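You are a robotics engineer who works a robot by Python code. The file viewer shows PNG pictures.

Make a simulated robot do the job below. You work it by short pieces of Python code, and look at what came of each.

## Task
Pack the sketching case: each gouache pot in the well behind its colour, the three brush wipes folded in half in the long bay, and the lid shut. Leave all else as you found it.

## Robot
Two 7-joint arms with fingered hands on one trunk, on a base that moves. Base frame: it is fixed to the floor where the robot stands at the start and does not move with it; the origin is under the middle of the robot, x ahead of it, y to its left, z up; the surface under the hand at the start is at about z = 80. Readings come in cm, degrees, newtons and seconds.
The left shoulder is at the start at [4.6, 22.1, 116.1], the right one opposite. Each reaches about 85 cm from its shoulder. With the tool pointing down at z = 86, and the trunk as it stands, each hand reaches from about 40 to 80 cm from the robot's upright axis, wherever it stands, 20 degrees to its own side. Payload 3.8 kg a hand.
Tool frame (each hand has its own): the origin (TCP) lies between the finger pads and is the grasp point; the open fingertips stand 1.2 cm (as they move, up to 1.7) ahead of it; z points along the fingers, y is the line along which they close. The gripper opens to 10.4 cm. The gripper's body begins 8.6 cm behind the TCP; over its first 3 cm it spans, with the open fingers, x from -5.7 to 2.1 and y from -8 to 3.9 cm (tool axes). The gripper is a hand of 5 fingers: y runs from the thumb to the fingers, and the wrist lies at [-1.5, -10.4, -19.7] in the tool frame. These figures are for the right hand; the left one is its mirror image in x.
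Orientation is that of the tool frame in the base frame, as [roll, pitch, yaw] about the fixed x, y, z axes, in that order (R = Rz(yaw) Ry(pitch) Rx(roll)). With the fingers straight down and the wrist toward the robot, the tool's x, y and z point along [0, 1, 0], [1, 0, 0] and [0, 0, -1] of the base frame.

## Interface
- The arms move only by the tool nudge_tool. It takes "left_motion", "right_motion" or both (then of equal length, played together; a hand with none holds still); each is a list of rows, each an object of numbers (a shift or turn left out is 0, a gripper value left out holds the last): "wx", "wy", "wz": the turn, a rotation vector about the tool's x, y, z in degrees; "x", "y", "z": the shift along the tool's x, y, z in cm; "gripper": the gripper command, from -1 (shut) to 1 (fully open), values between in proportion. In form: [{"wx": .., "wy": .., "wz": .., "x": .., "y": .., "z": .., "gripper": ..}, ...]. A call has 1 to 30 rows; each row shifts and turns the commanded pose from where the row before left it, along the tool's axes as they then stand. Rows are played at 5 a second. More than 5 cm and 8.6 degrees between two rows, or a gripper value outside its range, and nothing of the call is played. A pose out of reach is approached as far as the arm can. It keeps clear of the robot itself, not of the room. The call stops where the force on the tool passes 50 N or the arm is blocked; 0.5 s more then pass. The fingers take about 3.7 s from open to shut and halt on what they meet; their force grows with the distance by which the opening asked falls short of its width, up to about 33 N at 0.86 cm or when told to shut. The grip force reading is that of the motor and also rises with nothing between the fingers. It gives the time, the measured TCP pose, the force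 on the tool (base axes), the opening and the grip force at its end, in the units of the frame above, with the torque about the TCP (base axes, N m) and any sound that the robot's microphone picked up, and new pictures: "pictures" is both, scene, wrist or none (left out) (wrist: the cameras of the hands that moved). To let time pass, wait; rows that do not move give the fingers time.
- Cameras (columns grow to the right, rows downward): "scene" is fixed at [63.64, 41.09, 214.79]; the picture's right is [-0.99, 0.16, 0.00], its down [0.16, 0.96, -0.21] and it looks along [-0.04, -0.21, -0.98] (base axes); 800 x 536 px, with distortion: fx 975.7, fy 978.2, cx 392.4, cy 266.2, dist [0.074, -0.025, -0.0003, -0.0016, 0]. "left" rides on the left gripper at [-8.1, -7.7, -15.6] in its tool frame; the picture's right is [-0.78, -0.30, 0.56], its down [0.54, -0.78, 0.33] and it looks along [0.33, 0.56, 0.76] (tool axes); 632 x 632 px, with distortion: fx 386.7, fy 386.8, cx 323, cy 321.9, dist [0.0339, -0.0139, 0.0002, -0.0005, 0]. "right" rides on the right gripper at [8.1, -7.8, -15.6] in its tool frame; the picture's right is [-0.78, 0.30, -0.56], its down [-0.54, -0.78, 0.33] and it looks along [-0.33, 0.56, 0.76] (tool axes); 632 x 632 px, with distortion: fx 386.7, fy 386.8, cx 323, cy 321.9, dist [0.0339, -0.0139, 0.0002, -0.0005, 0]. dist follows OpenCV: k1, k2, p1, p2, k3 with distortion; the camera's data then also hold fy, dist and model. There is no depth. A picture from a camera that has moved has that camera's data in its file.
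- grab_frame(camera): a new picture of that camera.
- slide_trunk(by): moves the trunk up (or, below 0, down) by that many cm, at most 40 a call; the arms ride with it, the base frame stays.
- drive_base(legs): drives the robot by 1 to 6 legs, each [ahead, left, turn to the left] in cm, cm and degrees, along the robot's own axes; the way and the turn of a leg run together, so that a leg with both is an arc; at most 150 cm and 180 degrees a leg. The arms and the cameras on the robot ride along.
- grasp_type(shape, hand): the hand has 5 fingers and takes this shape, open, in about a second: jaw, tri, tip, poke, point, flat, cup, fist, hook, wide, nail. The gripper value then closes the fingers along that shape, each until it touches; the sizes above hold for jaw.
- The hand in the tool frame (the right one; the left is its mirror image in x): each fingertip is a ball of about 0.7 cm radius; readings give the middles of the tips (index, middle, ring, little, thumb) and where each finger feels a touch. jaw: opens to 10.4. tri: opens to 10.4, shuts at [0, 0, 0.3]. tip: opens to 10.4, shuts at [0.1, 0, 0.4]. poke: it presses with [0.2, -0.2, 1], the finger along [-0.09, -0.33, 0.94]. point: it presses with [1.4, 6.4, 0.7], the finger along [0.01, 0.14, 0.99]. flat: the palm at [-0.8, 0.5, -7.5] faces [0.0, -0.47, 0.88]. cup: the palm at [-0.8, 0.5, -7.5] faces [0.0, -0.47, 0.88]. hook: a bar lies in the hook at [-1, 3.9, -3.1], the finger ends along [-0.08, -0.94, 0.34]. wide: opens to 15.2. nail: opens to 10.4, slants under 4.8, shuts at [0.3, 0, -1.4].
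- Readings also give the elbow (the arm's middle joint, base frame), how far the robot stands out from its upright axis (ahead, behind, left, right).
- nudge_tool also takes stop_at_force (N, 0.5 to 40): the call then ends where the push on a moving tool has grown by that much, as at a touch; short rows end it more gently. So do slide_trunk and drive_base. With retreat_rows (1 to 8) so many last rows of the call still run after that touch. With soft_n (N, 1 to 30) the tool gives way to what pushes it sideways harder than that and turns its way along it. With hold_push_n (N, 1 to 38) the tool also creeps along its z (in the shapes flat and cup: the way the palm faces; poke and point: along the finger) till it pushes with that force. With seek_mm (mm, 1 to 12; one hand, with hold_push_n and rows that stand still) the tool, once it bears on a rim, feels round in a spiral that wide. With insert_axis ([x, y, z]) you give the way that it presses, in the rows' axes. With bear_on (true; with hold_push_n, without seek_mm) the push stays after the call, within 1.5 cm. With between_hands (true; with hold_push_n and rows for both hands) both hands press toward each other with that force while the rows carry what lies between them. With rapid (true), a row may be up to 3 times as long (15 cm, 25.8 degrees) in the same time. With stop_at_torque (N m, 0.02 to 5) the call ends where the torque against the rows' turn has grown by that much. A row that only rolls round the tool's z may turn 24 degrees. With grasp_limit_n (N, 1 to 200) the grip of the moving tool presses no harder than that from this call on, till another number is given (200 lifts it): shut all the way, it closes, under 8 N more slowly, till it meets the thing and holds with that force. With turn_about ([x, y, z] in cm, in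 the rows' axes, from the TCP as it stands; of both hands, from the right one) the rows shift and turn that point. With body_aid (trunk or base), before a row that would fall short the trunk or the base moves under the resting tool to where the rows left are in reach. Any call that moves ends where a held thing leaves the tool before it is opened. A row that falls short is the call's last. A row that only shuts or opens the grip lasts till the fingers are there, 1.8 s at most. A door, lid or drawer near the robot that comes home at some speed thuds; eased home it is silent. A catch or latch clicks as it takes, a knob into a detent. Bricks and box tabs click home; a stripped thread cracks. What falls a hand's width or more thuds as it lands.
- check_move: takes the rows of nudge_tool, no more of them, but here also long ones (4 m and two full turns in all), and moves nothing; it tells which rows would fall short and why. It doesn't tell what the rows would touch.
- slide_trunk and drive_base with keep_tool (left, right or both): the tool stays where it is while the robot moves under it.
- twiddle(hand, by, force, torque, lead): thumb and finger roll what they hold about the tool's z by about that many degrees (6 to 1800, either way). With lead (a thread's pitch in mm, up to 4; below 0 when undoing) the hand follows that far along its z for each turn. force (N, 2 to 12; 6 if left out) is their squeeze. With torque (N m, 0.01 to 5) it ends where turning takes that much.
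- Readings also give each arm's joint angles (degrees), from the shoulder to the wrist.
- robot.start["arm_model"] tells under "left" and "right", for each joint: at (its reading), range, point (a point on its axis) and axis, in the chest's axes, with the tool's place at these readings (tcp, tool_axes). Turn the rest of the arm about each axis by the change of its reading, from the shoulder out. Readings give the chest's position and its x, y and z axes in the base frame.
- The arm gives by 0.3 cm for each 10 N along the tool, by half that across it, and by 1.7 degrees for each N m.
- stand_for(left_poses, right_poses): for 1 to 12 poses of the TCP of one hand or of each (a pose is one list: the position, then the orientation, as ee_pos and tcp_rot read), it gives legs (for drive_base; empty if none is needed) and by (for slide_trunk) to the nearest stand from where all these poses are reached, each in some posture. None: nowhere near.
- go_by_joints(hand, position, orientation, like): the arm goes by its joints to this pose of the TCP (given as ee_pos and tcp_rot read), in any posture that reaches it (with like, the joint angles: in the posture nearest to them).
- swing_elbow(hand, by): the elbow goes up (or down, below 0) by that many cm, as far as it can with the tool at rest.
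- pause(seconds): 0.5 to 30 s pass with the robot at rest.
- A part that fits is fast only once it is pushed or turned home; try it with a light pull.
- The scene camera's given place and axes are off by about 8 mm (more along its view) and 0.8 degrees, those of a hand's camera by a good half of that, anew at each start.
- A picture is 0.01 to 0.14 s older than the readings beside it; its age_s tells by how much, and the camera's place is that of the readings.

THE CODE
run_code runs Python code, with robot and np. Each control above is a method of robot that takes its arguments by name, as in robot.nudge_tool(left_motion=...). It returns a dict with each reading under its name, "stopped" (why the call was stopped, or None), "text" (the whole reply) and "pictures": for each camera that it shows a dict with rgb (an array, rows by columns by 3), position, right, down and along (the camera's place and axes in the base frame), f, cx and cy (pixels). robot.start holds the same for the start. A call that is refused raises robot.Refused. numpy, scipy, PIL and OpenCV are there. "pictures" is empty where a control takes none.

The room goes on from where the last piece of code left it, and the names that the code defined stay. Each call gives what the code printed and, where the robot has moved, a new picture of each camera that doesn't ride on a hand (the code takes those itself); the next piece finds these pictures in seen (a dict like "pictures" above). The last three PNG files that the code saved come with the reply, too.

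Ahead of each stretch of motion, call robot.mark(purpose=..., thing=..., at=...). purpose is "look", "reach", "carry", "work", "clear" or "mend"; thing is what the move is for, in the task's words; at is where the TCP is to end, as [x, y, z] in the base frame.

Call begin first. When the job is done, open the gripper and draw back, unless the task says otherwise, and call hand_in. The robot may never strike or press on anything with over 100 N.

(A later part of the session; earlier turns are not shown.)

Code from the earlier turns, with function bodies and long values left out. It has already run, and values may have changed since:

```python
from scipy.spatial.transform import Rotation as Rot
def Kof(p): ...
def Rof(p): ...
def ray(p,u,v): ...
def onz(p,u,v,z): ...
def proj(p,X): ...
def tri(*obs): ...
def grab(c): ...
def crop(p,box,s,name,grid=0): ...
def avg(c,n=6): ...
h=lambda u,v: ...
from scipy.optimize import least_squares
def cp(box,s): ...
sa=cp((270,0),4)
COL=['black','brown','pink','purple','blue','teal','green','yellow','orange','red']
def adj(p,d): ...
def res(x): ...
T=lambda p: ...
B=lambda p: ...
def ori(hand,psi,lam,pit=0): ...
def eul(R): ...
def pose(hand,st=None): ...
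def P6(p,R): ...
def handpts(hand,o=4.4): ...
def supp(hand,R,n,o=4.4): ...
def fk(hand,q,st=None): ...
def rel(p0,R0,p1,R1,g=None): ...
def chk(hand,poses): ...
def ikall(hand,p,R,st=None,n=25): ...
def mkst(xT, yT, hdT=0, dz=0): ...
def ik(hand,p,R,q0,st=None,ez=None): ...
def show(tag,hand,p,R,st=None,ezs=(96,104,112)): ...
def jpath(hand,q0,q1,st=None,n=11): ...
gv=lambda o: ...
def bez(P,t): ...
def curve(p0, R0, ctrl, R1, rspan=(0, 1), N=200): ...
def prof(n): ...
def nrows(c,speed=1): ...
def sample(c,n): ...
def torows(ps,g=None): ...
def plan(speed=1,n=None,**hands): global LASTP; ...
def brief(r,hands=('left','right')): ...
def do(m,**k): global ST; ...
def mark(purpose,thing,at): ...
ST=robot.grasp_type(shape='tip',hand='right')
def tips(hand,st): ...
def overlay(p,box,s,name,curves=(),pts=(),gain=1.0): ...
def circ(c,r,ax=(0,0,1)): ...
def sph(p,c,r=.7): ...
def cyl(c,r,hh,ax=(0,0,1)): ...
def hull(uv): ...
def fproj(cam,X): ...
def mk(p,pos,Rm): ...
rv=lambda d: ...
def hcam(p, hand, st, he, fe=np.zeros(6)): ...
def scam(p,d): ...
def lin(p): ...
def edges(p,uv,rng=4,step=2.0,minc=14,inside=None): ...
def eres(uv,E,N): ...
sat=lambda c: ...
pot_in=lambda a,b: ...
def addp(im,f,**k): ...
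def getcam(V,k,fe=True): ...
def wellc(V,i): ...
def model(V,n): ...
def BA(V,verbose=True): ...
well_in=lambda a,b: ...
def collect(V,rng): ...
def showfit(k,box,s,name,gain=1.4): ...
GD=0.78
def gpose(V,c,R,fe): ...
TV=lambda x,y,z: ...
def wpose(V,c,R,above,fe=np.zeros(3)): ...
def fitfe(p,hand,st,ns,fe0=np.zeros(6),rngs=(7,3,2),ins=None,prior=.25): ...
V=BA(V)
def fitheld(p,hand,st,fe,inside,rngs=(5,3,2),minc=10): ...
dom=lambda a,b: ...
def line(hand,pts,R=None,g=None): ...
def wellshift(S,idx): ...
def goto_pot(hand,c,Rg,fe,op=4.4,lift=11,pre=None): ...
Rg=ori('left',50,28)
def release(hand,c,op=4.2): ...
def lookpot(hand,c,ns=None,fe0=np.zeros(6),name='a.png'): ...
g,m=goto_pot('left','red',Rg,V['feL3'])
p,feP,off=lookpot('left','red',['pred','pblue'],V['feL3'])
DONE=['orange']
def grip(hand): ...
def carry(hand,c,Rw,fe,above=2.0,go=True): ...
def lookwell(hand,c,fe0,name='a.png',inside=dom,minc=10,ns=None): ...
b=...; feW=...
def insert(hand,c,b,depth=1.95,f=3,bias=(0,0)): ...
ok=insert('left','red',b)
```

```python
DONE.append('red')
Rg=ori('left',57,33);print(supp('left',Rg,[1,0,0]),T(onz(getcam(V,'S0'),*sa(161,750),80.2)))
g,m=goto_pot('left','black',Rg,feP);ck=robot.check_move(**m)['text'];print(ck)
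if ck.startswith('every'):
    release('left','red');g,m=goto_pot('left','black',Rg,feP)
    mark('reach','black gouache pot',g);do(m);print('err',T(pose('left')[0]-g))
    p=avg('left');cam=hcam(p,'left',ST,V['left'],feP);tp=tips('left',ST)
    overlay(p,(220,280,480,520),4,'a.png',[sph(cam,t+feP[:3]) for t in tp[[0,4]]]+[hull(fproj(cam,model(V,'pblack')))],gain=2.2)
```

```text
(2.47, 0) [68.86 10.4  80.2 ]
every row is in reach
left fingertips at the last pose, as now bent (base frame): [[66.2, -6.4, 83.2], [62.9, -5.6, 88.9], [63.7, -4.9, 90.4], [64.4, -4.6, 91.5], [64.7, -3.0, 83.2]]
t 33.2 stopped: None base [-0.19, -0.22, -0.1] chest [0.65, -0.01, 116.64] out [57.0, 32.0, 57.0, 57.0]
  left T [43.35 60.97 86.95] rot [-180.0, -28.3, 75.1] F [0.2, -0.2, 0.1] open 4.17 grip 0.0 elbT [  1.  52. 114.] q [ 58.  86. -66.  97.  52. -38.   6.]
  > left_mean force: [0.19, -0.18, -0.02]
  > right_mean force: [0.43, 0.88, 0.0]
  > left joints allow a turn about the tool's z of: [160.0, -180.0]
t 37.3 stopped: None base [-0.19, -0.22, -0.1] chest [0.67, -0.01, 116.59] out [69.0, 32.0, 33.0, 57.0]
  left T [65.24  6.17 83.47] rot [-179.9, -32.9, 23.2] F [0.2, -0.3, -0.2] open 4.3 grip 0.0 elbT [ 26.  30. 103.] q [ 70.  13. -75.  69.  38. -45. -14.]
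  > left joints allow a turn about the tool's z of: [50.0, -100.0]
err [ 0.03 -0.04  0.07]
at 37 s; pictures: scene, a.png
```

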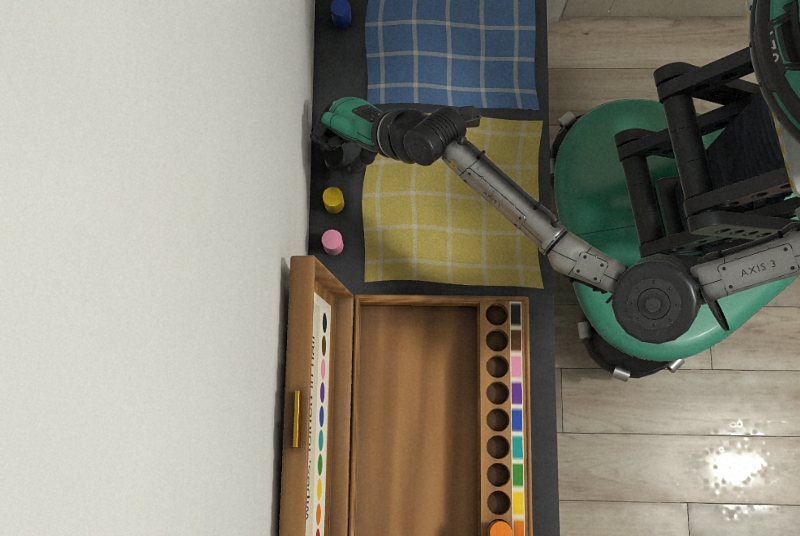

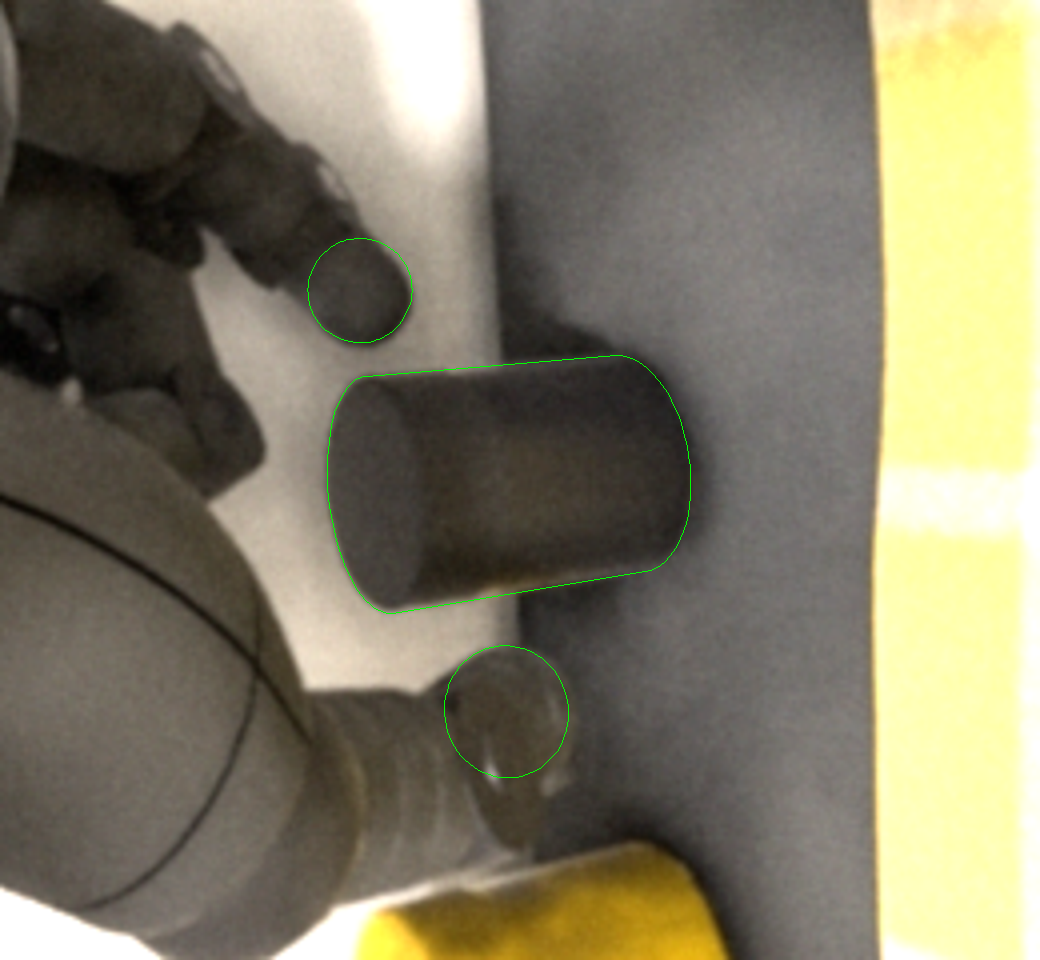

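```python
def grip(hand):
    do({hand+'_motion':[{'gripper':-1}]},grasp_limit_n=12)
    return 2.1<ST[hand+'_opening']<2.95
def carry(hand,c,Rw,fe,above=2.0,go=True,hi=1.0):
    w=wpose(V,c,Rw,above,fe);p0=pose(hand)[0]
    m=plan(**{hand:dict(ctrl=[p0+TV(-1,0,9*hi),p0+TV(-7,0,13*hi),w+TV(4,-8,7*hi),w+TV(0,0,7*hi),w+TV(0,0,4*hi),w],R=Rw,rspan=(0.07,0.9))})
    P=np.array([T(p) for p,R in LASTP[hand]]);print(P[:4].round(1).tolist(),P[-4:].round(1).tolist())
    ck=robot.check_move(**m)['text']
    if not ck.startswith('every') or not go: print(ck);return False
    mark('carry',c+' gouache pot',w);do(m);return ST['stopped'] is None
dark=lambda a,b:a.sum()<b.sum()-20
if grip('left') and carry('left','black',ori('left',12,33),np.array([-.05,.15,.1]),hi=0.75):
    p,feK,b=lookwell('left','black',np.array([-.05,.15,.1,0,0,0]),inside=dark,ns=['wblack'])
```

```text
t 39.0 stopped: None base [-0.19, -0.22, -0.1] chest [0.67, 0.0, 116.59] out [68.0, 32.0, 33.0, 57.0]
  left T [65.27  6.25 83.46] rot [180.0, -32.9, 23.3] F [0.3, -0.3, -0.1] open 2.42 grip 8.9 elbT [ 26.  31. 103.] q [ 70.  13. -75.  69.  39. -45. -15.]
  > left_mean force: [0.23, -0.29, 0.03]
  > left_touch: [[-0.11, 1.36, 0.21], -, -, -, [-0.04, -1.53, 0.3]]
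  > right_mean force: [0.27, 0.7, 0.16]
  > left joints allow a turn about the tool's z of: [50.0, -100.0]
[[65.3, 6.3, 83.5], [64.9, 6.3, 84.9], [63.5, 6.7, 87.6], [60.6, 8.4, 90.2]] [[46.4, 23.8, 94.4], [44.1, 27.4, 93.9], [42.9, 29.3, 92.0], [42.9, 29.4, 90.5]]
t 41.7 stopped: None base [-0.19, -0.22, -0.1] chest [0.67, -0.02, 116.68] out [56.0, 32.0, 53.0, 57.0]
  left T [42.83 29.37 90.42] rot [-179.9, -33.0, 68.6] F [0.3, -0.2, -0.3] open 2.45 grip 11.9 elbT [ 11.  48. 107.] q [ 59.  60. -67. 132.  22. -87.  34.]
  > left_touch: [[-0.16, 1.3, 0.37], -, -, -, [-0.14, -1.54, 0.32]]
  > left joints allow a turn about the tool's z of: [220.0, -110.0]
fe [-0.04  0.28 -0.07  0.05  0.08 -0.  ] rms 0.50 [51] held x [ 0.04  0.03 -0.13  0.   -0.01] bottom-well [-0.16  0.06  1.64]
at 42 s; pictures: scene, a.png
```

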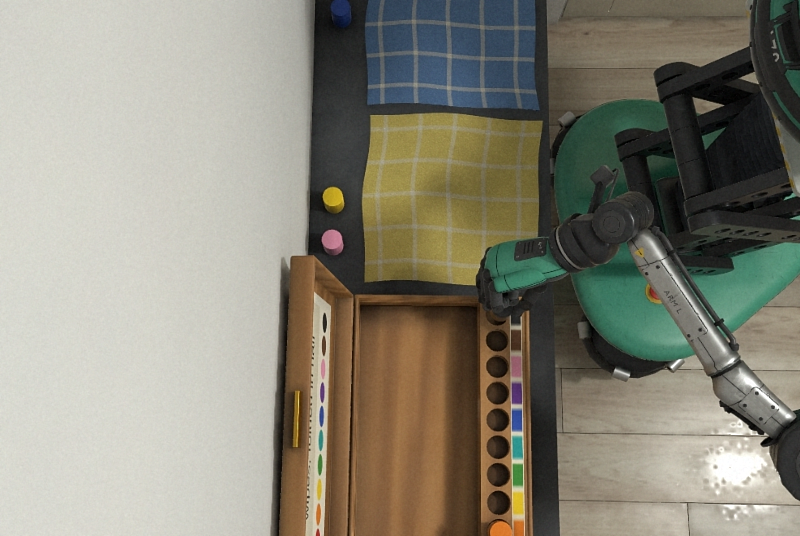

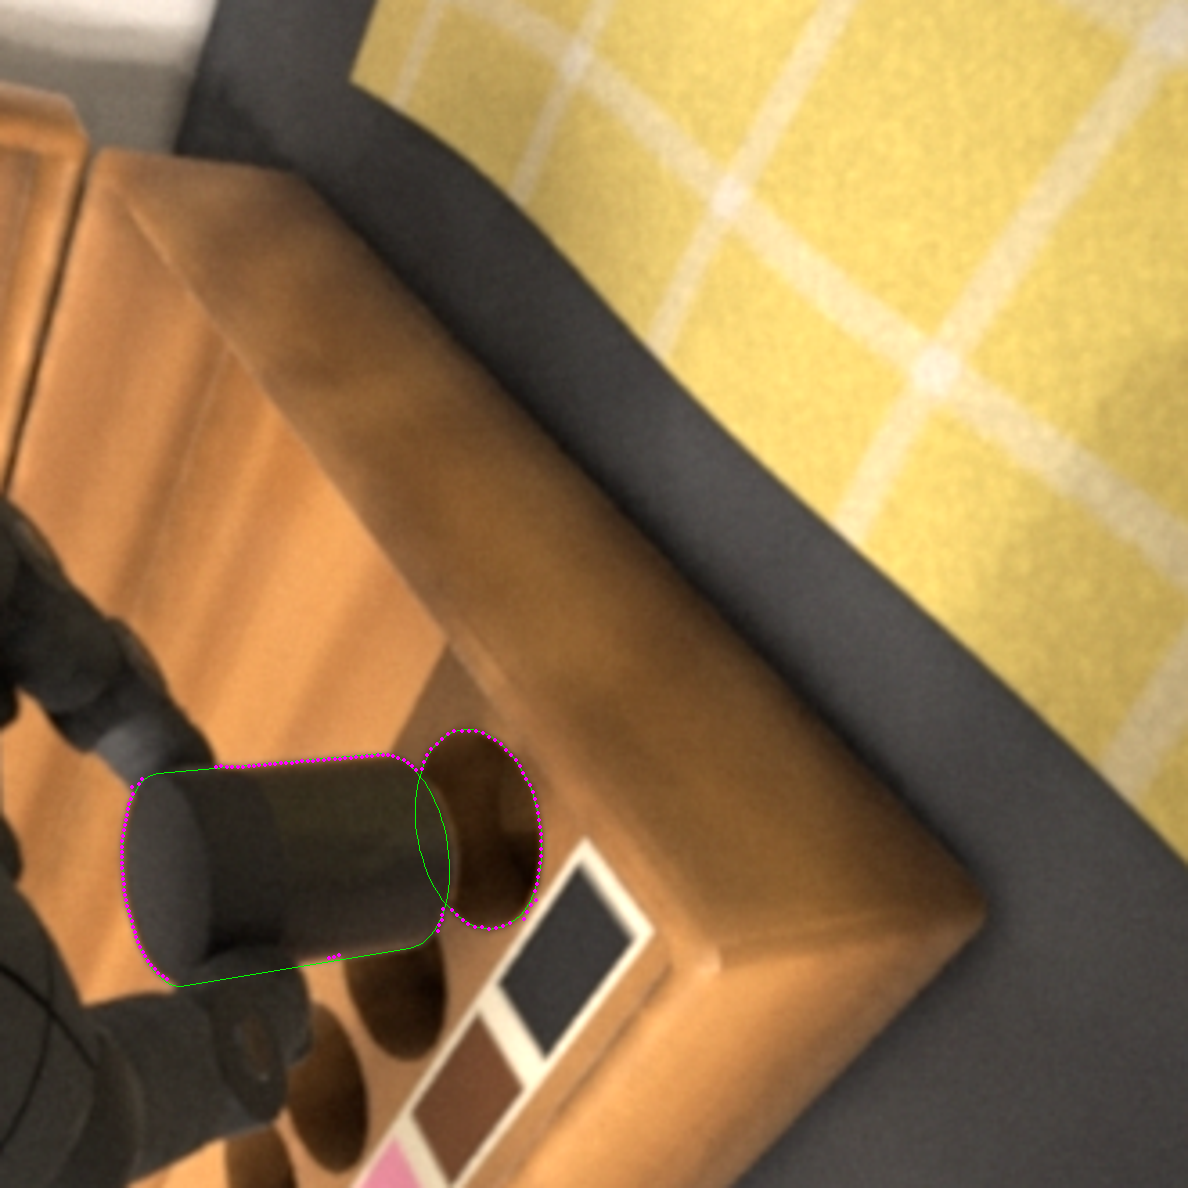

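```python
def refe(p,hand,fe0,ns,pts,rng=2.5):
    fe=np.array(fe0,float);cam=hcam(p,hand,ST,V[hand],fe);ee=[]
    for n in ns:
        E,N=edges(p,fproj(cam,model(V,n)),rng,2.0,10,lambda a,b:well_in(a,b) and sat(b)>0.3)
        if len(E)>6: ee.append((model(V,n),E,N))
    def f(x):
        cam=hcam(p,hand,ST,V[hand],x)
        return np.concatenate([eres(fproj(cam,M),E,N)/(0.3*np.sqrt(len(E)/8)) for M,E,N in ee]+[(fproj(cam,V[n])[0]-uv)/1.2 for n,uv in pts.items()]+[x/.25])
    s=least_squares(f,fe,loss='soft_l1',f_scale=0.7);print(s.x,[len(e[1]) for e in ee],s.fun[-6-2*len(pts):-6]);return s.x
k=cp((270,160),3.6)
fe=refe(p,'left',feK,['wblack','wbrown','wpink','wpurple'],{'cFL':k(351,80),'c40':k(573,62),'c41':k(728,196),'c42':k(935,370),'c32':k(1168,30)})
b,ax,x,E,cam=fitheld(p,'left',ST,fe,dark);print(x,T(b-wellc(V,0)))
```

```text
[-0.2   0.18  0.08 -0.31 -0.3   0.3 ] [47, 37, 41, 42] [  3.08   0.84 -26.54 -16.46 -31.87 -30.56 -45.2  -38.83 -56.94 -33.87]
[ 0.05  0.01 -0.13 -0.02 -0.02] [-0.29 -0.07  1.79]
at 42 s; pictures: none, as the robot has not moved
```

```python
fe=refe(p,'left',feK,['wblack','wbrown','wpink','wpurple'],{'cFL':k(351,80),'c41':k(573,62),'c42':k(728,196),'c43':k(935,370),'c33':k(1168,30)})
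b,ax,x,E,cam=fitheld(p,'left',ST,fe,dark);print(x,T(b-wellc(V,0)))
```

```text
[-0.13  0.17  0.06 -0.05  0.56  0.18] [47, 37, 41, 42] [ 0.04  0.12  1.35 -0.45  0.58  0.46  0.55  0.19  2.03 -0.08]
[ 0.02  0.03 -0.13  0.01 -0.  ] [-0.25 -0.06  1.77]
at 42 s; pictures: none, as the robot has not moved
```

```python
ok=insert('left','black',b,bias=(-0.03,0.05));print(ok)
```

```text
t 44.2 stopped: stopped in row 9 (left hand): the force on the tool changed by as much as was asked; the commanded pose now lies on the row's line, as far along as the tool got base [-0.19, -0.22, -0.1] chest [0.64, -0.02, 116.68] out [56.0, 32.0, 53.0, 57.0]
  left T [43.04 29.43 87.11] rot [-179.9, -33.0, 68.5] F [0.3, -0.1, 0.4] open 2.45 grip 11.9 elbT [ 11.  48. 105.] q [ 55.  59. -69. 129.  17. -84.  36.]
  > left_touch: [[-0.11, 1.37, 0.38], -, -, -, [-0.14, -1.54, 0.2]]
  > left joints allow a turn about the tool's z of: [230.0, -50.0]
  > stopped in row 9 (left hand): the force on the tool changed by as much as was asked; the commanded pose now lies on the row's line, as far along as the tool got
went [-0.   -0.05 -1.54]
True
at 44 s; pictures: scene, b.png
```

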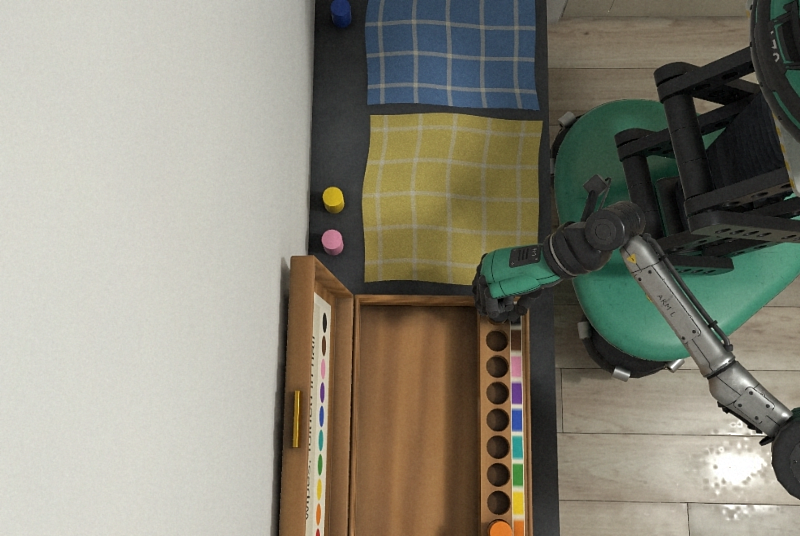

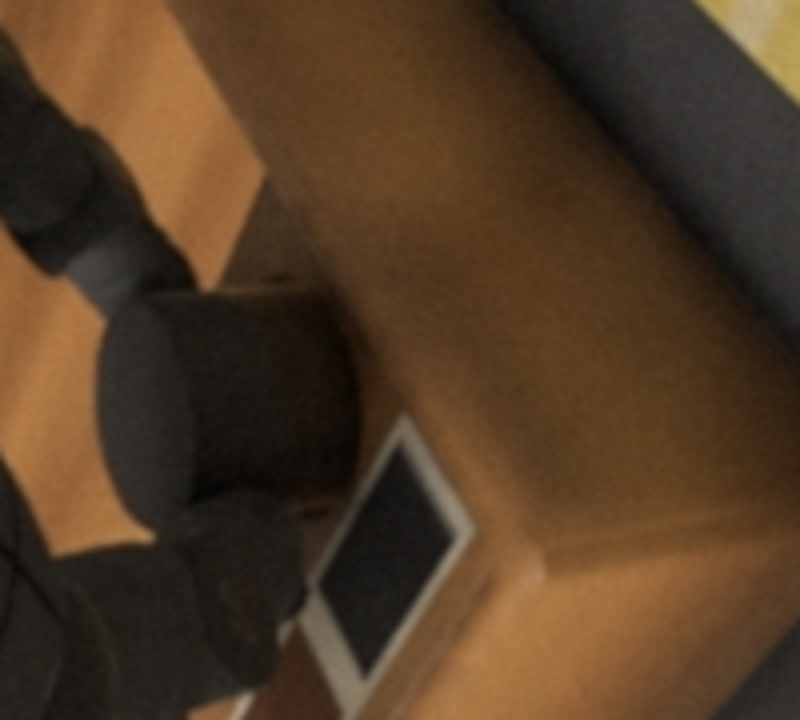

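```python
DONE.append('black')
def goto_pot(hand,c,Rg,fe,op=4.4,hi=1.0):
    g=gpose(V,c,Rg,fe);p0=pose(hand)[0]
    m=plan(**{hand:dict(ctrl=[p0+TV(0,0,8*hi),p0+TV(0,0,8*hi),g+TV(-8,0,11*hi),g+TV(0,0,9*hi),g+TV(0,0,5),g],R=Rg,rspan=(0.08,0.82),g=gv(op))})
    print('wall gap',min(68.85-T(p)[0]-supp(hand,R,[1,0,0])[0] for p,R in LASTP[hand]).round(2),[T(p).round(1).tolist() for p,R in LASTP[hand][:4]+LASTP[hand][-4:]])
    return g,m
def nextpot(hand,prev,c,Rg,fe,hi=1.0,ns=None):
    g,m=goto_pot(hand,c,Rg,fe,hi=hi);ck=robot.check_move(**m)['text']
    if not ck.startswith('every'): print(ck);return None
    release(hand,prev);g,m=goto_pot(hand,c,Rg,fe,hi=hi)
    mark('reach',c+' gouache pot',g);do(m)
    return lookpot(hand,c,ns,fe)
p,feP,off=nextpot('left','black','yellow',ori('left',57,33),feP,hi=0.8)
```

```text
wall gap 1.17 [[43.0, 29.4, 87.1], [43.1, 29.4, 88.7], [44.0, 28.3, 91.3], [47.1, 25.3, 92.3], [60.9, 14.4, 90.2], [64.3, 12.8, 87.9], [65.2, 12.5, 85.0], [65.2, 12.5, 83.4]]
t 45.7 stopped: None base [-0.19, -0.22, -0.1] chest [0.65, -0.01, 116.68] out [56.0, 32.0, 53.0, 57.0]
  left T [43.05 29.46 87.08] rot [-179.9, -33.0, 68.5] F [0.0, -0.2, -0.2] open 4.17 grip 0.1 elbT [ 11.  48. 105.] q [ 55.  59. -69. 129.  17. -83.  36.]
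  > left_mean force: [0.15, -0.21, 0.27]
  > right_mean force: [0.21, 0.62, -0.06]
  > left joints allow a turn about the tool's z of: [230.0, -50.0]
wall gap 1.17 [[43.0, 29.5, 87.1], [43.1, 29.4, 88.6], [44.0, 28.4, 91.3], [47.1, 25.3, 92.2], [60.9, 14.4, 90.2], [64.3, 12.8, 87.9], [65.2, 12.5, 85.0], [65.2, 12.5, 83.4]]
t 48.3 stopped: None base [-0.19, -0.22, -0.1] chest [0.67, -0.04, 116.63] out [70.0, 32.0, 38.0, 57.0]
  left T [65.28 12.43 83.55] rot [179.8, -33.5, 23.2] F [0.0, -0.1, -0.1] open 4.35 grip 0.0 elbT [ 24.  35. 103.] q [ 68.  21. -72.  73.  43. -43. -21.]
  > left joints allow a turn about the tool's z of: [60.0, -130.0]
fe [ 0.04  0.18  0.04  0.    0.07 -0.  ] rms 0.36 pot - pinch: T [-0.07  0.07 -0.19] tool [-0.12 -0.09  0.15]
at 48 s; pictures: scene, a.png
```

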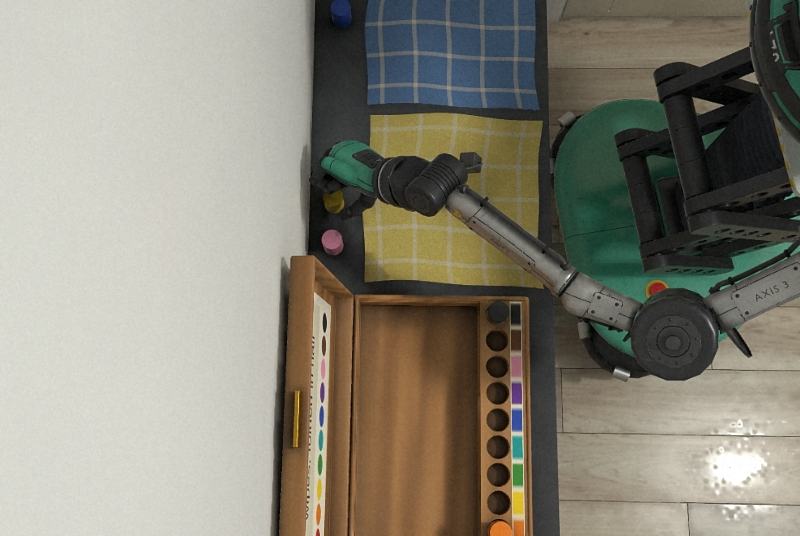

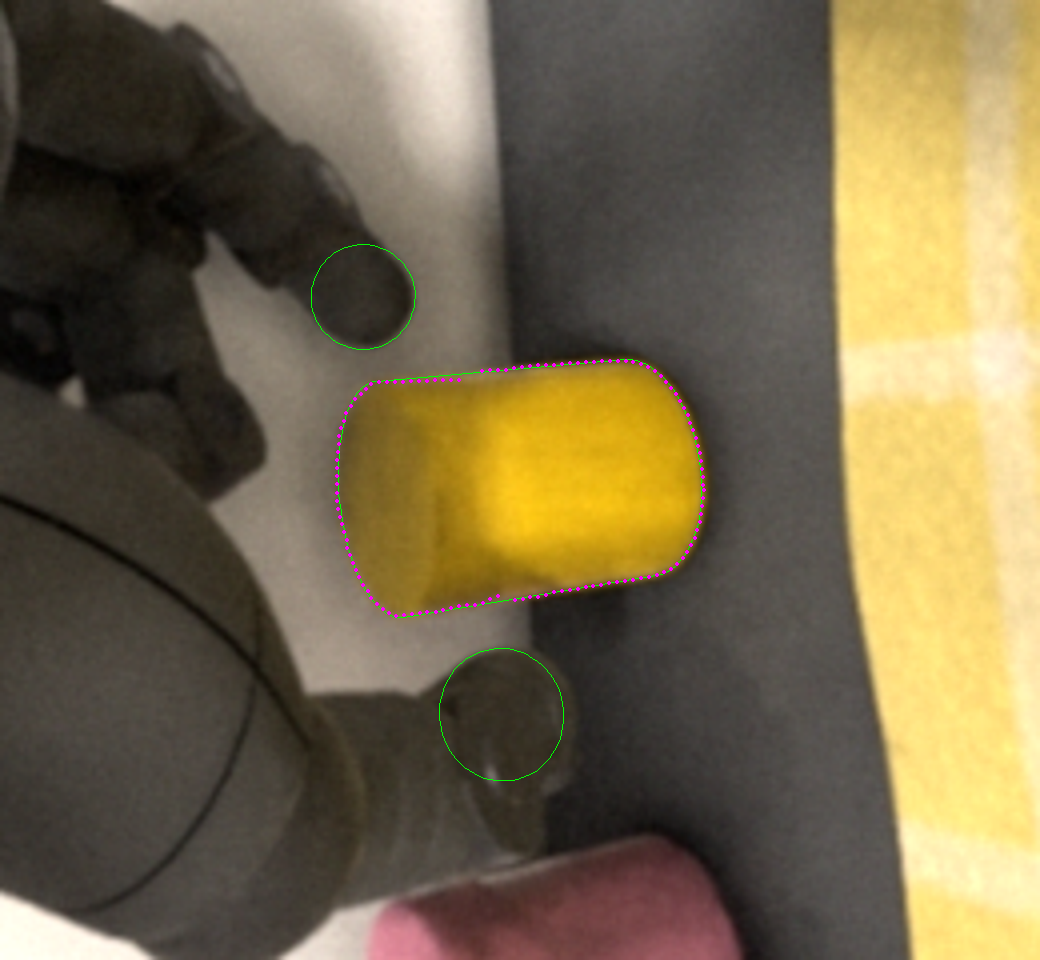

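```python
def grip(hand,off=None):
    rows=[{'gripper':-1}]
    if off is not None and np.linalg.norm(off)>0.17:
        rows=line(hand,[pose(hand)[0]+off*0.85],g=-1)[hand+'_motion']+rows
    do({hand+'_motion':rows},grasp_limit_n=12)
    return 2.1<ST[hand+'_opening']<2.95
def yawed(hand,deg): return Rot.from_euler('z',deg,degrees=True).as_matrix()@pose(hand)[1]
if grip('left',off) and carry('left','yellow',yawed('left',50),np.array([-.15,.15,.12]),hi=0.9):
    p,feW,b=lookwell('left','yellow',feW)
```

```text
t 49.1 stopped: None base [-0.19, -0.22, -0.1] chest [0.67, -0.02, 116.63] out [70.0, 32.0, 38.0, 57.0]
  left T [65.2  12.53 83.36] rot [179.8, -33.4, 23.2] F [0.2, -0.4, 0.1] open 2.6 grip 0.0 elbT [ 24.  35. 103.] q [ 68.  21. -72.  73.  43. -42. -21.]
  > left_touch: [[-0.07, 1.32, 0.49], -, -, -, -]
  > left joints allow a turn about the tool's z of: [60.0, -130.0]
[[65.2, 12.5, 83.4], [64.9, 12.6, 84.9], [63.8, 13.2, 87.8], [61.4, 15.8, 90.6]] [[45.7, 47.8, 95.2], [44.0, 51.9, 94.3], [43.2, 53.8, 92.0], [43.2, 53.9, 90.4]]
t 52.3 stopped: None base [-0.19, -0.22, -0.1] chest [0.68, -0.01, 116.66] out [56.0, 32.0, 58.0, 57.0]
  left T [43.   53.85 90.34] rot [179.8, -33.1, 73.4] F [0.4, -0.1, -0.3] open 2.15 grip 11.5 elbT [ -0.  52. 115.] q [ 55.  88. -61. 113.  39. -50.  19.]
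  > left_touch: [[-0.11, 1.28, 0.41], -, -, -, [-0.19, -1.56, 0.3]]
  > left joints allow a turn about the tool's z of: [190.0, -100.0]
fe [-0.16  0.14  0.11 -0.13  0.28  0.35] rms 0.30 [15, 116, 121, 98, 82] held x [-0.05 -0.1   0.06  0.19 -0.79] bottom-well [-0.37 -0.16  1.93]
at 52 s; pictures: scene, a.png
```

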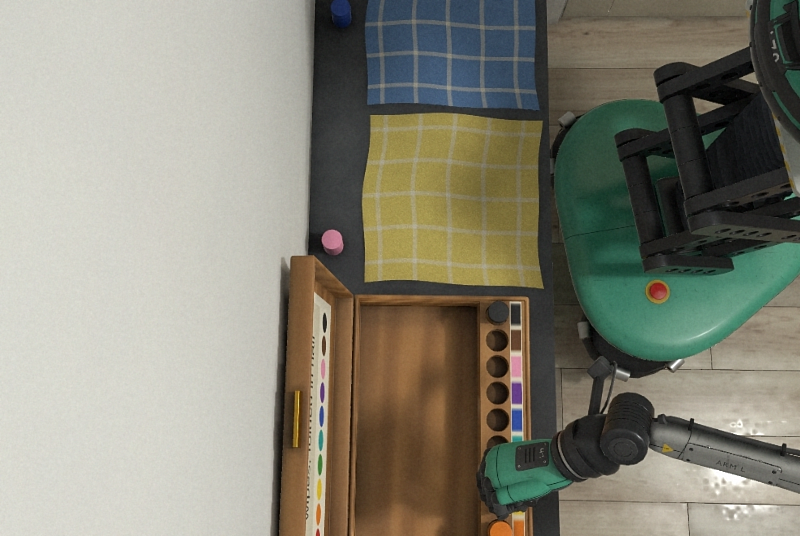

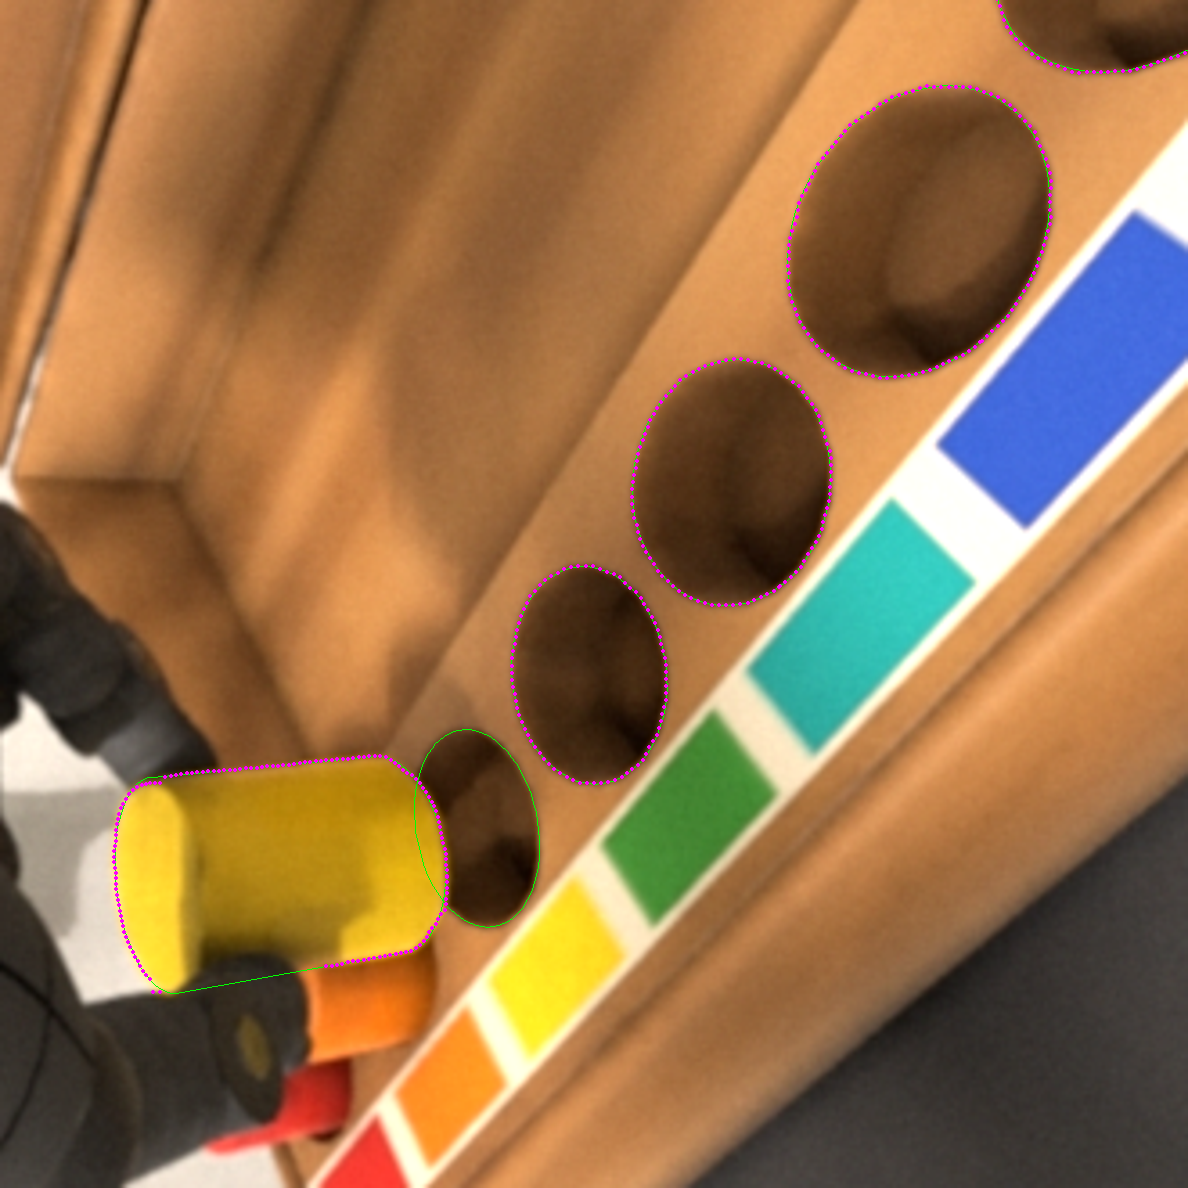

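```python
def grip(hand,off=None):
    rows=[{'gripper':-1}]
    if off is not None and np.linalg.norm(off)>0.17:
        rows=line(hand,[pose(hand)[0]+off*0.85],g=-1)[hand+'_motion']+[{'gripper':-1}]*5
    do({hand+'_motion':rows},grasp_limit_n=12)
    return 2.1<ST[hand+'_opening']<2.95 and ST[hand+'_grasp_force']>6
ok=insert('left','yellow',b,bias=(-0.04,0));print(ok)
```

```text
t 54.9 stopped: stopped in row 9 (left hand): the force on the tool changed by as much as was asked; the commanded pose now lies on the row's line, as far along as the tool got base [-0.19, -0.22, -0.1] chest [0.65, -0.01, 116.66] out [56.0, 32.0, 57.0, 57.0]
  left T [43.42 54.02 86.9 ] rot [179.8, -33.1, 73.4] F [0.0, -0.1, 0.2] open 2.17 grip 12.0 elbT [  1.  52. 113.] q [ 52.  85. -63. 110.  34. -47.  22.]
  > left_touch: [[0.01, 1.33, 0.48], -, -, -, [-0.1, -1.51, 0.33]]
  > left joints allow a turn about the tool's z of: [190.0, -110.0]
  > stopped in row 9 (left hand): the force on the tool changed by as much as was asked; the commanded pose now lies on the row's line, as far along as the tool got
went [ 0.08  0.01 -1.51]
True
at 55 s; pictures: scene, b.png
```

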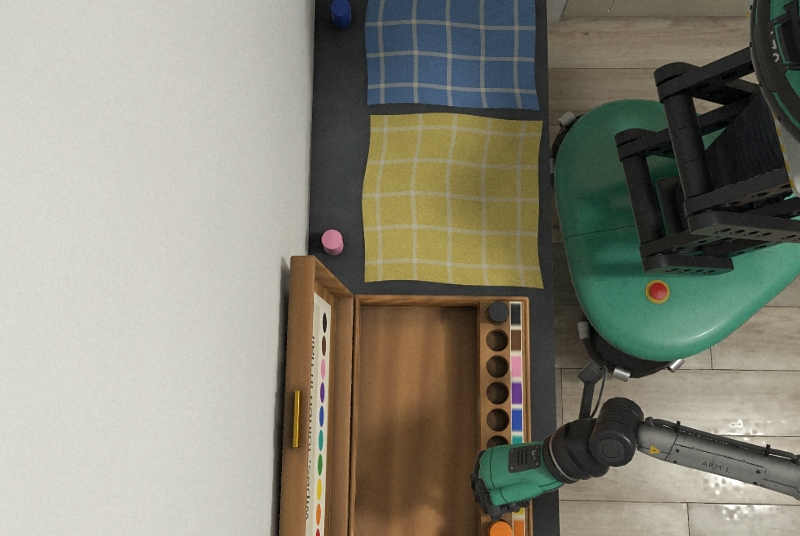

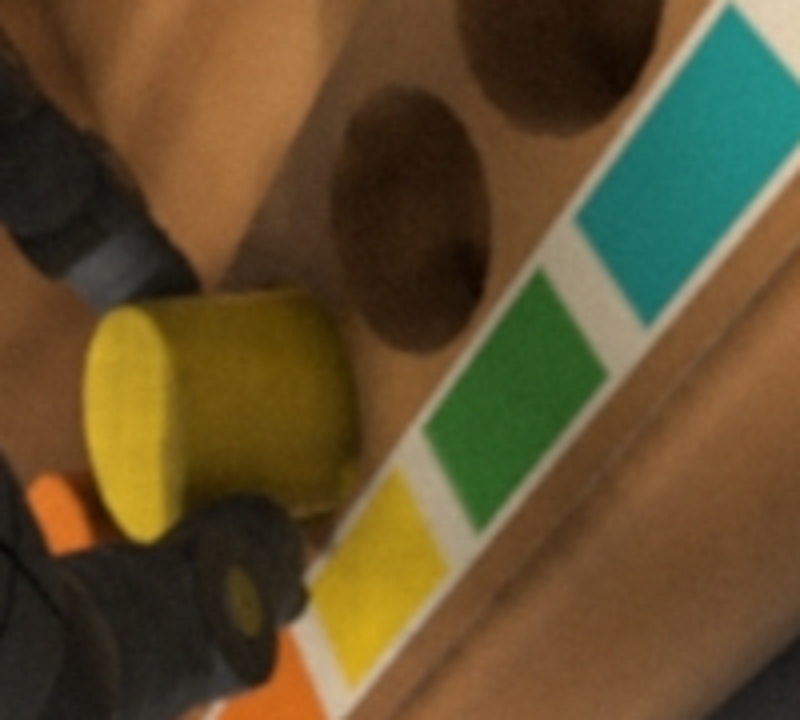

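```python
DONE.append('yellow')
def lidgap(hand,ps,o=4.4):
    best=99
    for p,R in ps:
        P=handpts(hand,o);X=T(P[:,:3]@R.T+p)
        dx=np.clip(62+(X[:,2]-86)*0.15-X[:,0],0,None);dy=np.clip(np.maximum(27.3-X[:,1],X[:,1]-63.6),0,None);dz=np.clip(X[:,2]-110.5,0,None)
        best=min(best,(np.sqrt(dx**2+dy**2+dz**2)-P[:,3]).min())
    return round(float(best),1)
def goto_pot(hand,c,Rg,fe,op=4.4,hi=1.0,back=8):
    g=gpose(V,c,Rg,fe);p0=pose(hand)[0]
    m=plan(**{hand:dict(ctrl=[p0+TV(0,0,8*hi),p0+TV(0,0,9*hi),g+TV(-back,0,12*hi),g+TV(0,0,9*hi),g+TV(0,0,5),g],R=Rg,rspan=(0.08,0.82),g=gv(op))})
    print('wall gap',min(68.85-T(p)[0]-supp(hand,R,[1,0,0])[0] for p,R in LASTP[hand]).round(2),'lid gap',lidgap(hand,LASTP[hand]),[T(p).round(1).tolist() for p,R in LASTP[hand][:4]+LASTP[hand][-4:]])
    return g,m
def nextpot(hand,prev,c,Rg,fe,ns=None,**k):
    g,m=goto_pot(hand,c,Rg,fe,**k);ck=robot.check_move(**m)['text']
    if not ck.startswith('every') or lidgap(hand,LASTP[hand])<2.5: print(ck);return None
    release(hand,prev);g,m=goto_pot(hand,c,Rg,fe,**k)
    mark('reach',c+' gouache pot',g);do(m)
    return lookpot(hand,c,ns,fe)
p,feP,off=nextpot('left','yellow','pink',ori('left',57,33),feP,hi=0.9,back=18)
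```

```text
wall gap 1.14 lid gap 4.4 [[43.4, 54.0, 86.9], [43.4, 54.0, 88.4], [43.6, 52.9, 91.1], [44.4, 49.1, 92.8], [61.1, 20.6, 89.9], [64.2, 18.9, 87.6], [65.2, 18.7, 84.9], [65.2, 18.7, 83.4]]
t 56.4 stopped: None base [-0.19, -0.22, -0.1] chest [0.65, -0.01, 116.67] out [56.0, 32.0, 57.0, 57.0]
  left T [43.36 54.01 86.85] rot [179.8, -33.1, 73.3] F [0.3, -0.2, 0.1] open 4.12 grip 0.2 elbT [  1.  52. 113.] q [ 52.  85. -63. 110.  34. -47.  22.]
  > left_mean force: [0.24, -0.26, 0.33]
  > right_mean force: [0.27, 0.64, 0.06]
  > left joints allow a turn about the tool's z of: [190.0, -110.0]
wall gap 1.14 lid gap 4.4 [[43.4, 54.0, 86.8], [43.4, 54.0, 88.3], [43.5, 52.9, 91.0], [44.4, 49.1, 92.7], [61.1, 20.6, 89.9], [64.2, 18.9, 87.6], [65.2, 18.7, 84.9], [65.2, 18.7, 83.4]]
t 59.7 stopped: None base [-0.19, -0.22, -0.1] chest [0.67, -0.02, 116.67] out [71.0, 32.0, 41.0, 57.0]
  left T [65.36 18.69 83.24] rot [-179.8, -32.8, 23.3] F [-0.3, -0.4, -0.3] open 4.25 grip 0.1 elbT [ 23.  38. 103.] q [ 67.  28. -69.  74.  51. -41. -30.]
  > left joints allow a turn about the tool's z of: [60.0, -150.0]
fe [ 0.02  0.22  0.07 -0.01  0.04  0.  ] rms 0.40 pot - pinch: T [-0.08  0.01  0.13] tool [ 0.02 -0.06 -0.15]
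at 60 s; pictures: scene, a.png
```

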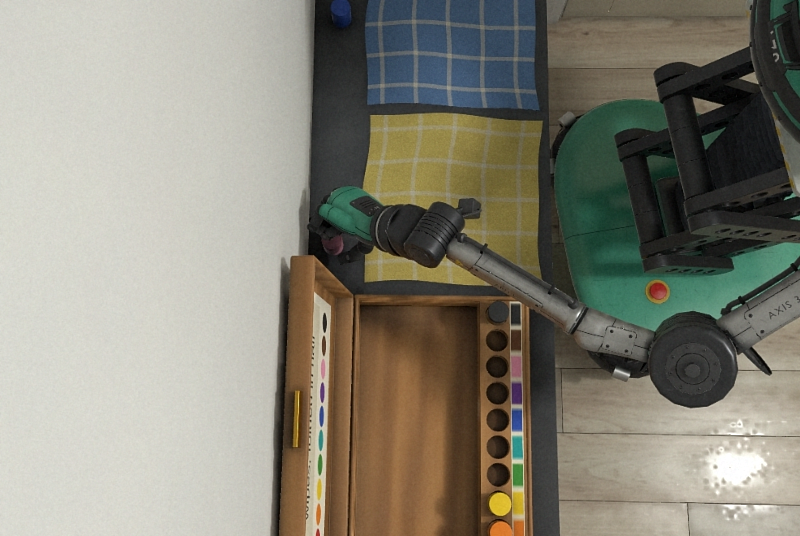

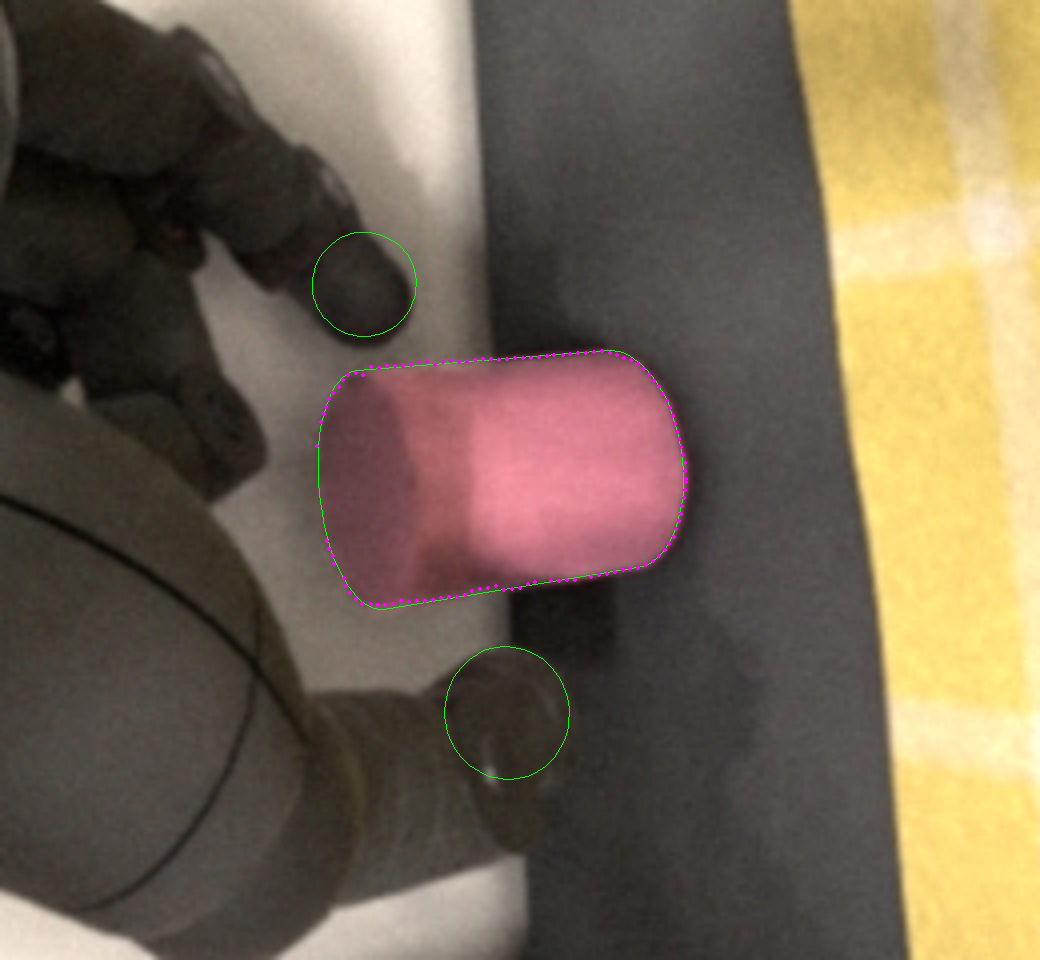

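```python
def carry(hand,c,Rw,fe,above=2.0,go=True,hi=1.0):
    w=wpose(V,c,Rw,above,fe);p0=pose(hand)[0]
    m=plan(**{hand:dict(ctrl=[p0+TV(-1,0,9*hi),p0+TV(-9,0,13*hi),w+TV(4,-8,7*hi),w+TV(0,0,7*hi),w+TV(0,0,4*hi),w],R=Rw,rspan=(0.07,0.9))})
    P=np.array([T(p) for p,R in LASTP[hand]]);print(P[:4].round(1).tolist(),P[-4:].round(1).tolist(),'lid gap',lidgap(hand,LASTP[hand]))
    ck=robot.check_move(**m)['text']
    if not ck.startswith('every') or not go or lidgap(hand,LASTP[hand])<2.5: print(ck);return False
    mark('carry',c+' gouache pot',w);do(m);return ST['stopped'] is None
anyc=lambda a,b:np.linalg.norm(a-b)>25
if grip('left') and carry('left','pink',yawed('left',45),np.array([-.2,.12,.08]),hi=0.8):
    p,feW,b=lookwell('left','pink',np.array([-.14,.16,.08,0,0,0]),ns=['wbrown','wpink'],inside=anyc)
```

```text
t 61.2 stopped: None base [-0.19, -0.22, -0.1] chest [0.66, -0.02, 116.67] out [71.0, 32.0, 41.0, 57.0]
  left T [65.35 18.72 83.27] rot [-179.9, -32.9, 23.3] F [0.2, -0.4, 0.0] open 2.12 grip 11.6 elbT [ 23.  38. 103.] q [ 67.  28. -69.  74.  50. -41. -30.]
  > left_mean force: [0.23, -0.32, -0.02]
  > left_touch: [[0.0, 1.18, 0.38], -, -, -, [0.0, -1.69, 0.26]]
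  > right_mean force: [0.09, 0.25, -0.32]
  > left joints allow a turn about the tool's z of: [60.0, -150.0]
[[65.3, 18.7, 83.3], [65.0, 18.7, 84.8], [63.4, 19.0, 87.5], [60.2, 20.1, 90.4]] [[46.9, 31.0, 94.8], [44.3, 34.5, 94.2], [43.1, 36.3, 92.0], [43.1, 36.4, 90.5]] lid gap 5.0
t 63.7 stopped: None base [-0.19, -0.22, -0.1] chest [0.67, -0.02, 116.68] out [56.0, 32.0, 56.0, 57.0]
  left T [42.99 36.36 90.54] rot [-179.8, -32.8, 68.5] F [-0.1, -0.3, -0.4] open 2.1 grip 11.9 elbT [  6.  51. 109.] q [ 53.  71. -59. 130.  27. -75.  29.]
  > left_touch: [[-0.03, 1.24, 0.36], -, -, -, [0.0, -1.57, 0.32]]
  > left joints allow a turn about the tool's z of: [220.0, -60.0]
fe [-0.07  0.23 -0.04  0.01  0.08  0.33] rms 0.45 [68, 59] held x [-0.14 -0.19  0.17  0.58 -0.85] bottom-well [-0.29 -0.07  2.08]
at 64 s; pictures: scene, a.png
```

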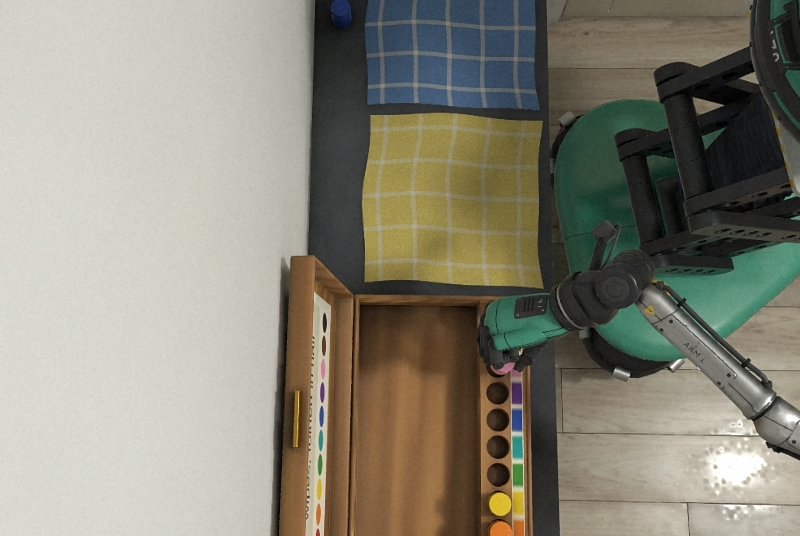

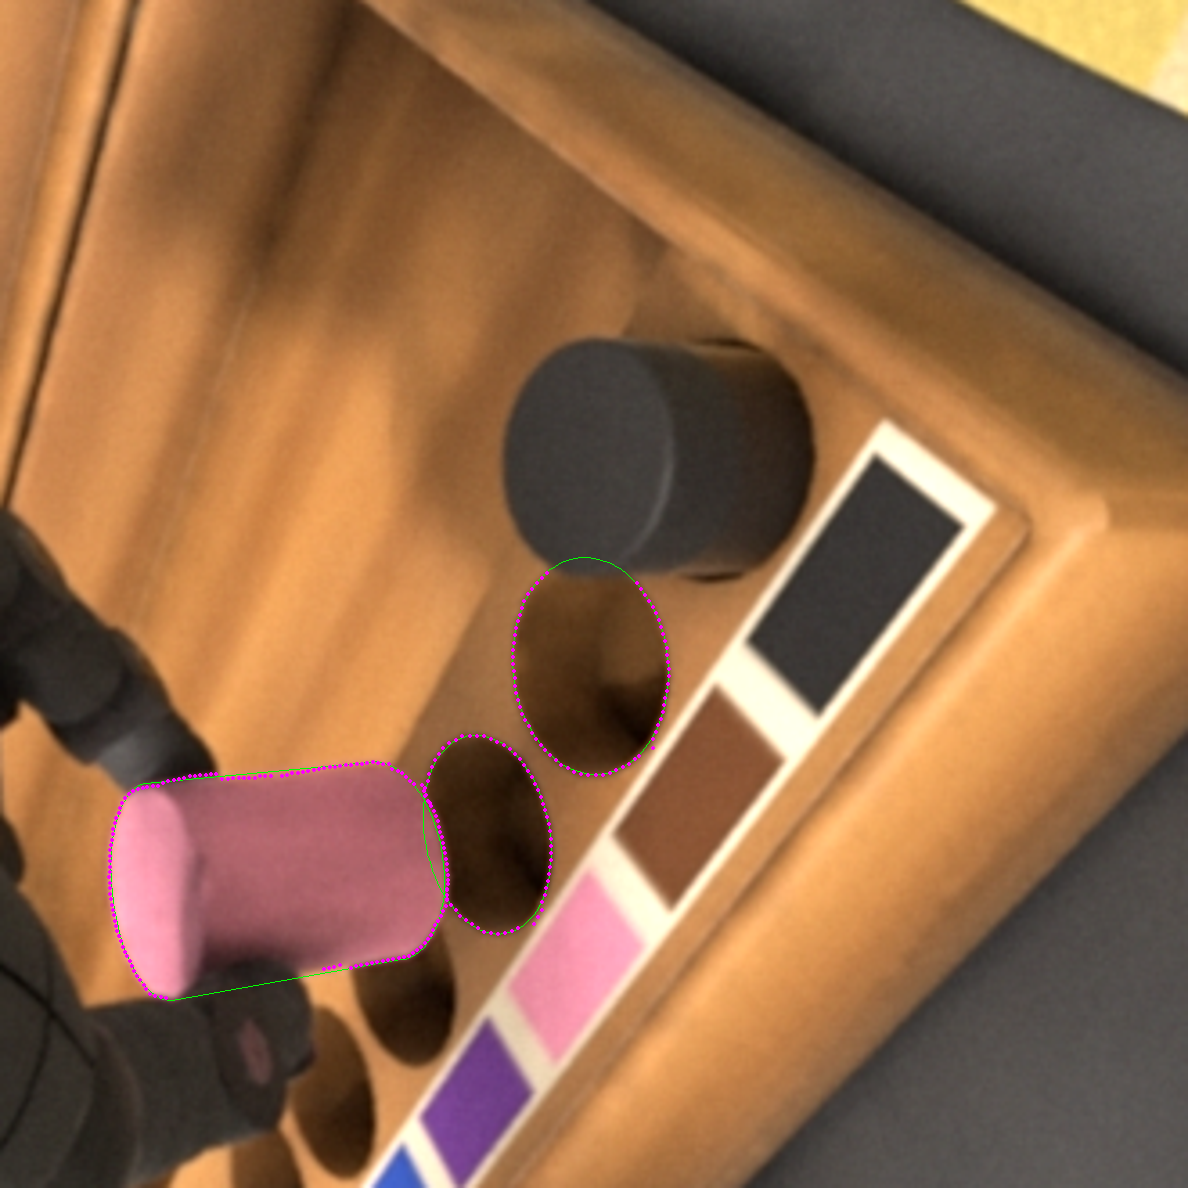

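```python
ok=insert('left','pink',b,bias=(-0.02,0.01));print(ok,ST['left_fingertips'])
```

```text
t 66.5 stopped: stopped in row 10 (left hand): the force on the tool changed by as much as was asked; the commanded pose now lies on the row's line, as far along as the tool got base [-0.18, -0.22, -0.1] chest [0.64, -0.02, 116.67] out [56.0, 32.0, 56.0, 57.0]
  left T [43.3  36.43 86.92] rot [-179.8, -32.8, 68.4] F [0.4, -0.2, 0.8] open 2.1 grip 12.5 elbT [  6.  50. 108.] q [ 51.  70. -63. 127.  22. -71.  31.]
  > left_touch: [[-0.01, 1.24, 0.43], -, -, -, [-0.05, -1.63, 0.27]]
  > left joints allow a turn about the tool's z of: [220.0, -140.0]
  > stopped in row 10 (left hand): the force on the tool changed by as much as was asked; the commanded pose now lies on the row's line, as far along as the tool got
went [ 0.04 -0.   -1.54]
True [[-0.02, 1.67, 0.47], [0.79, -0.28, -5.97], [2.45, -0.44, -6.58], [3.79, -0.59, -7.03], [-0.02, -2.17, 0.28]]
at 66 s; pictures: scene, b.png
```

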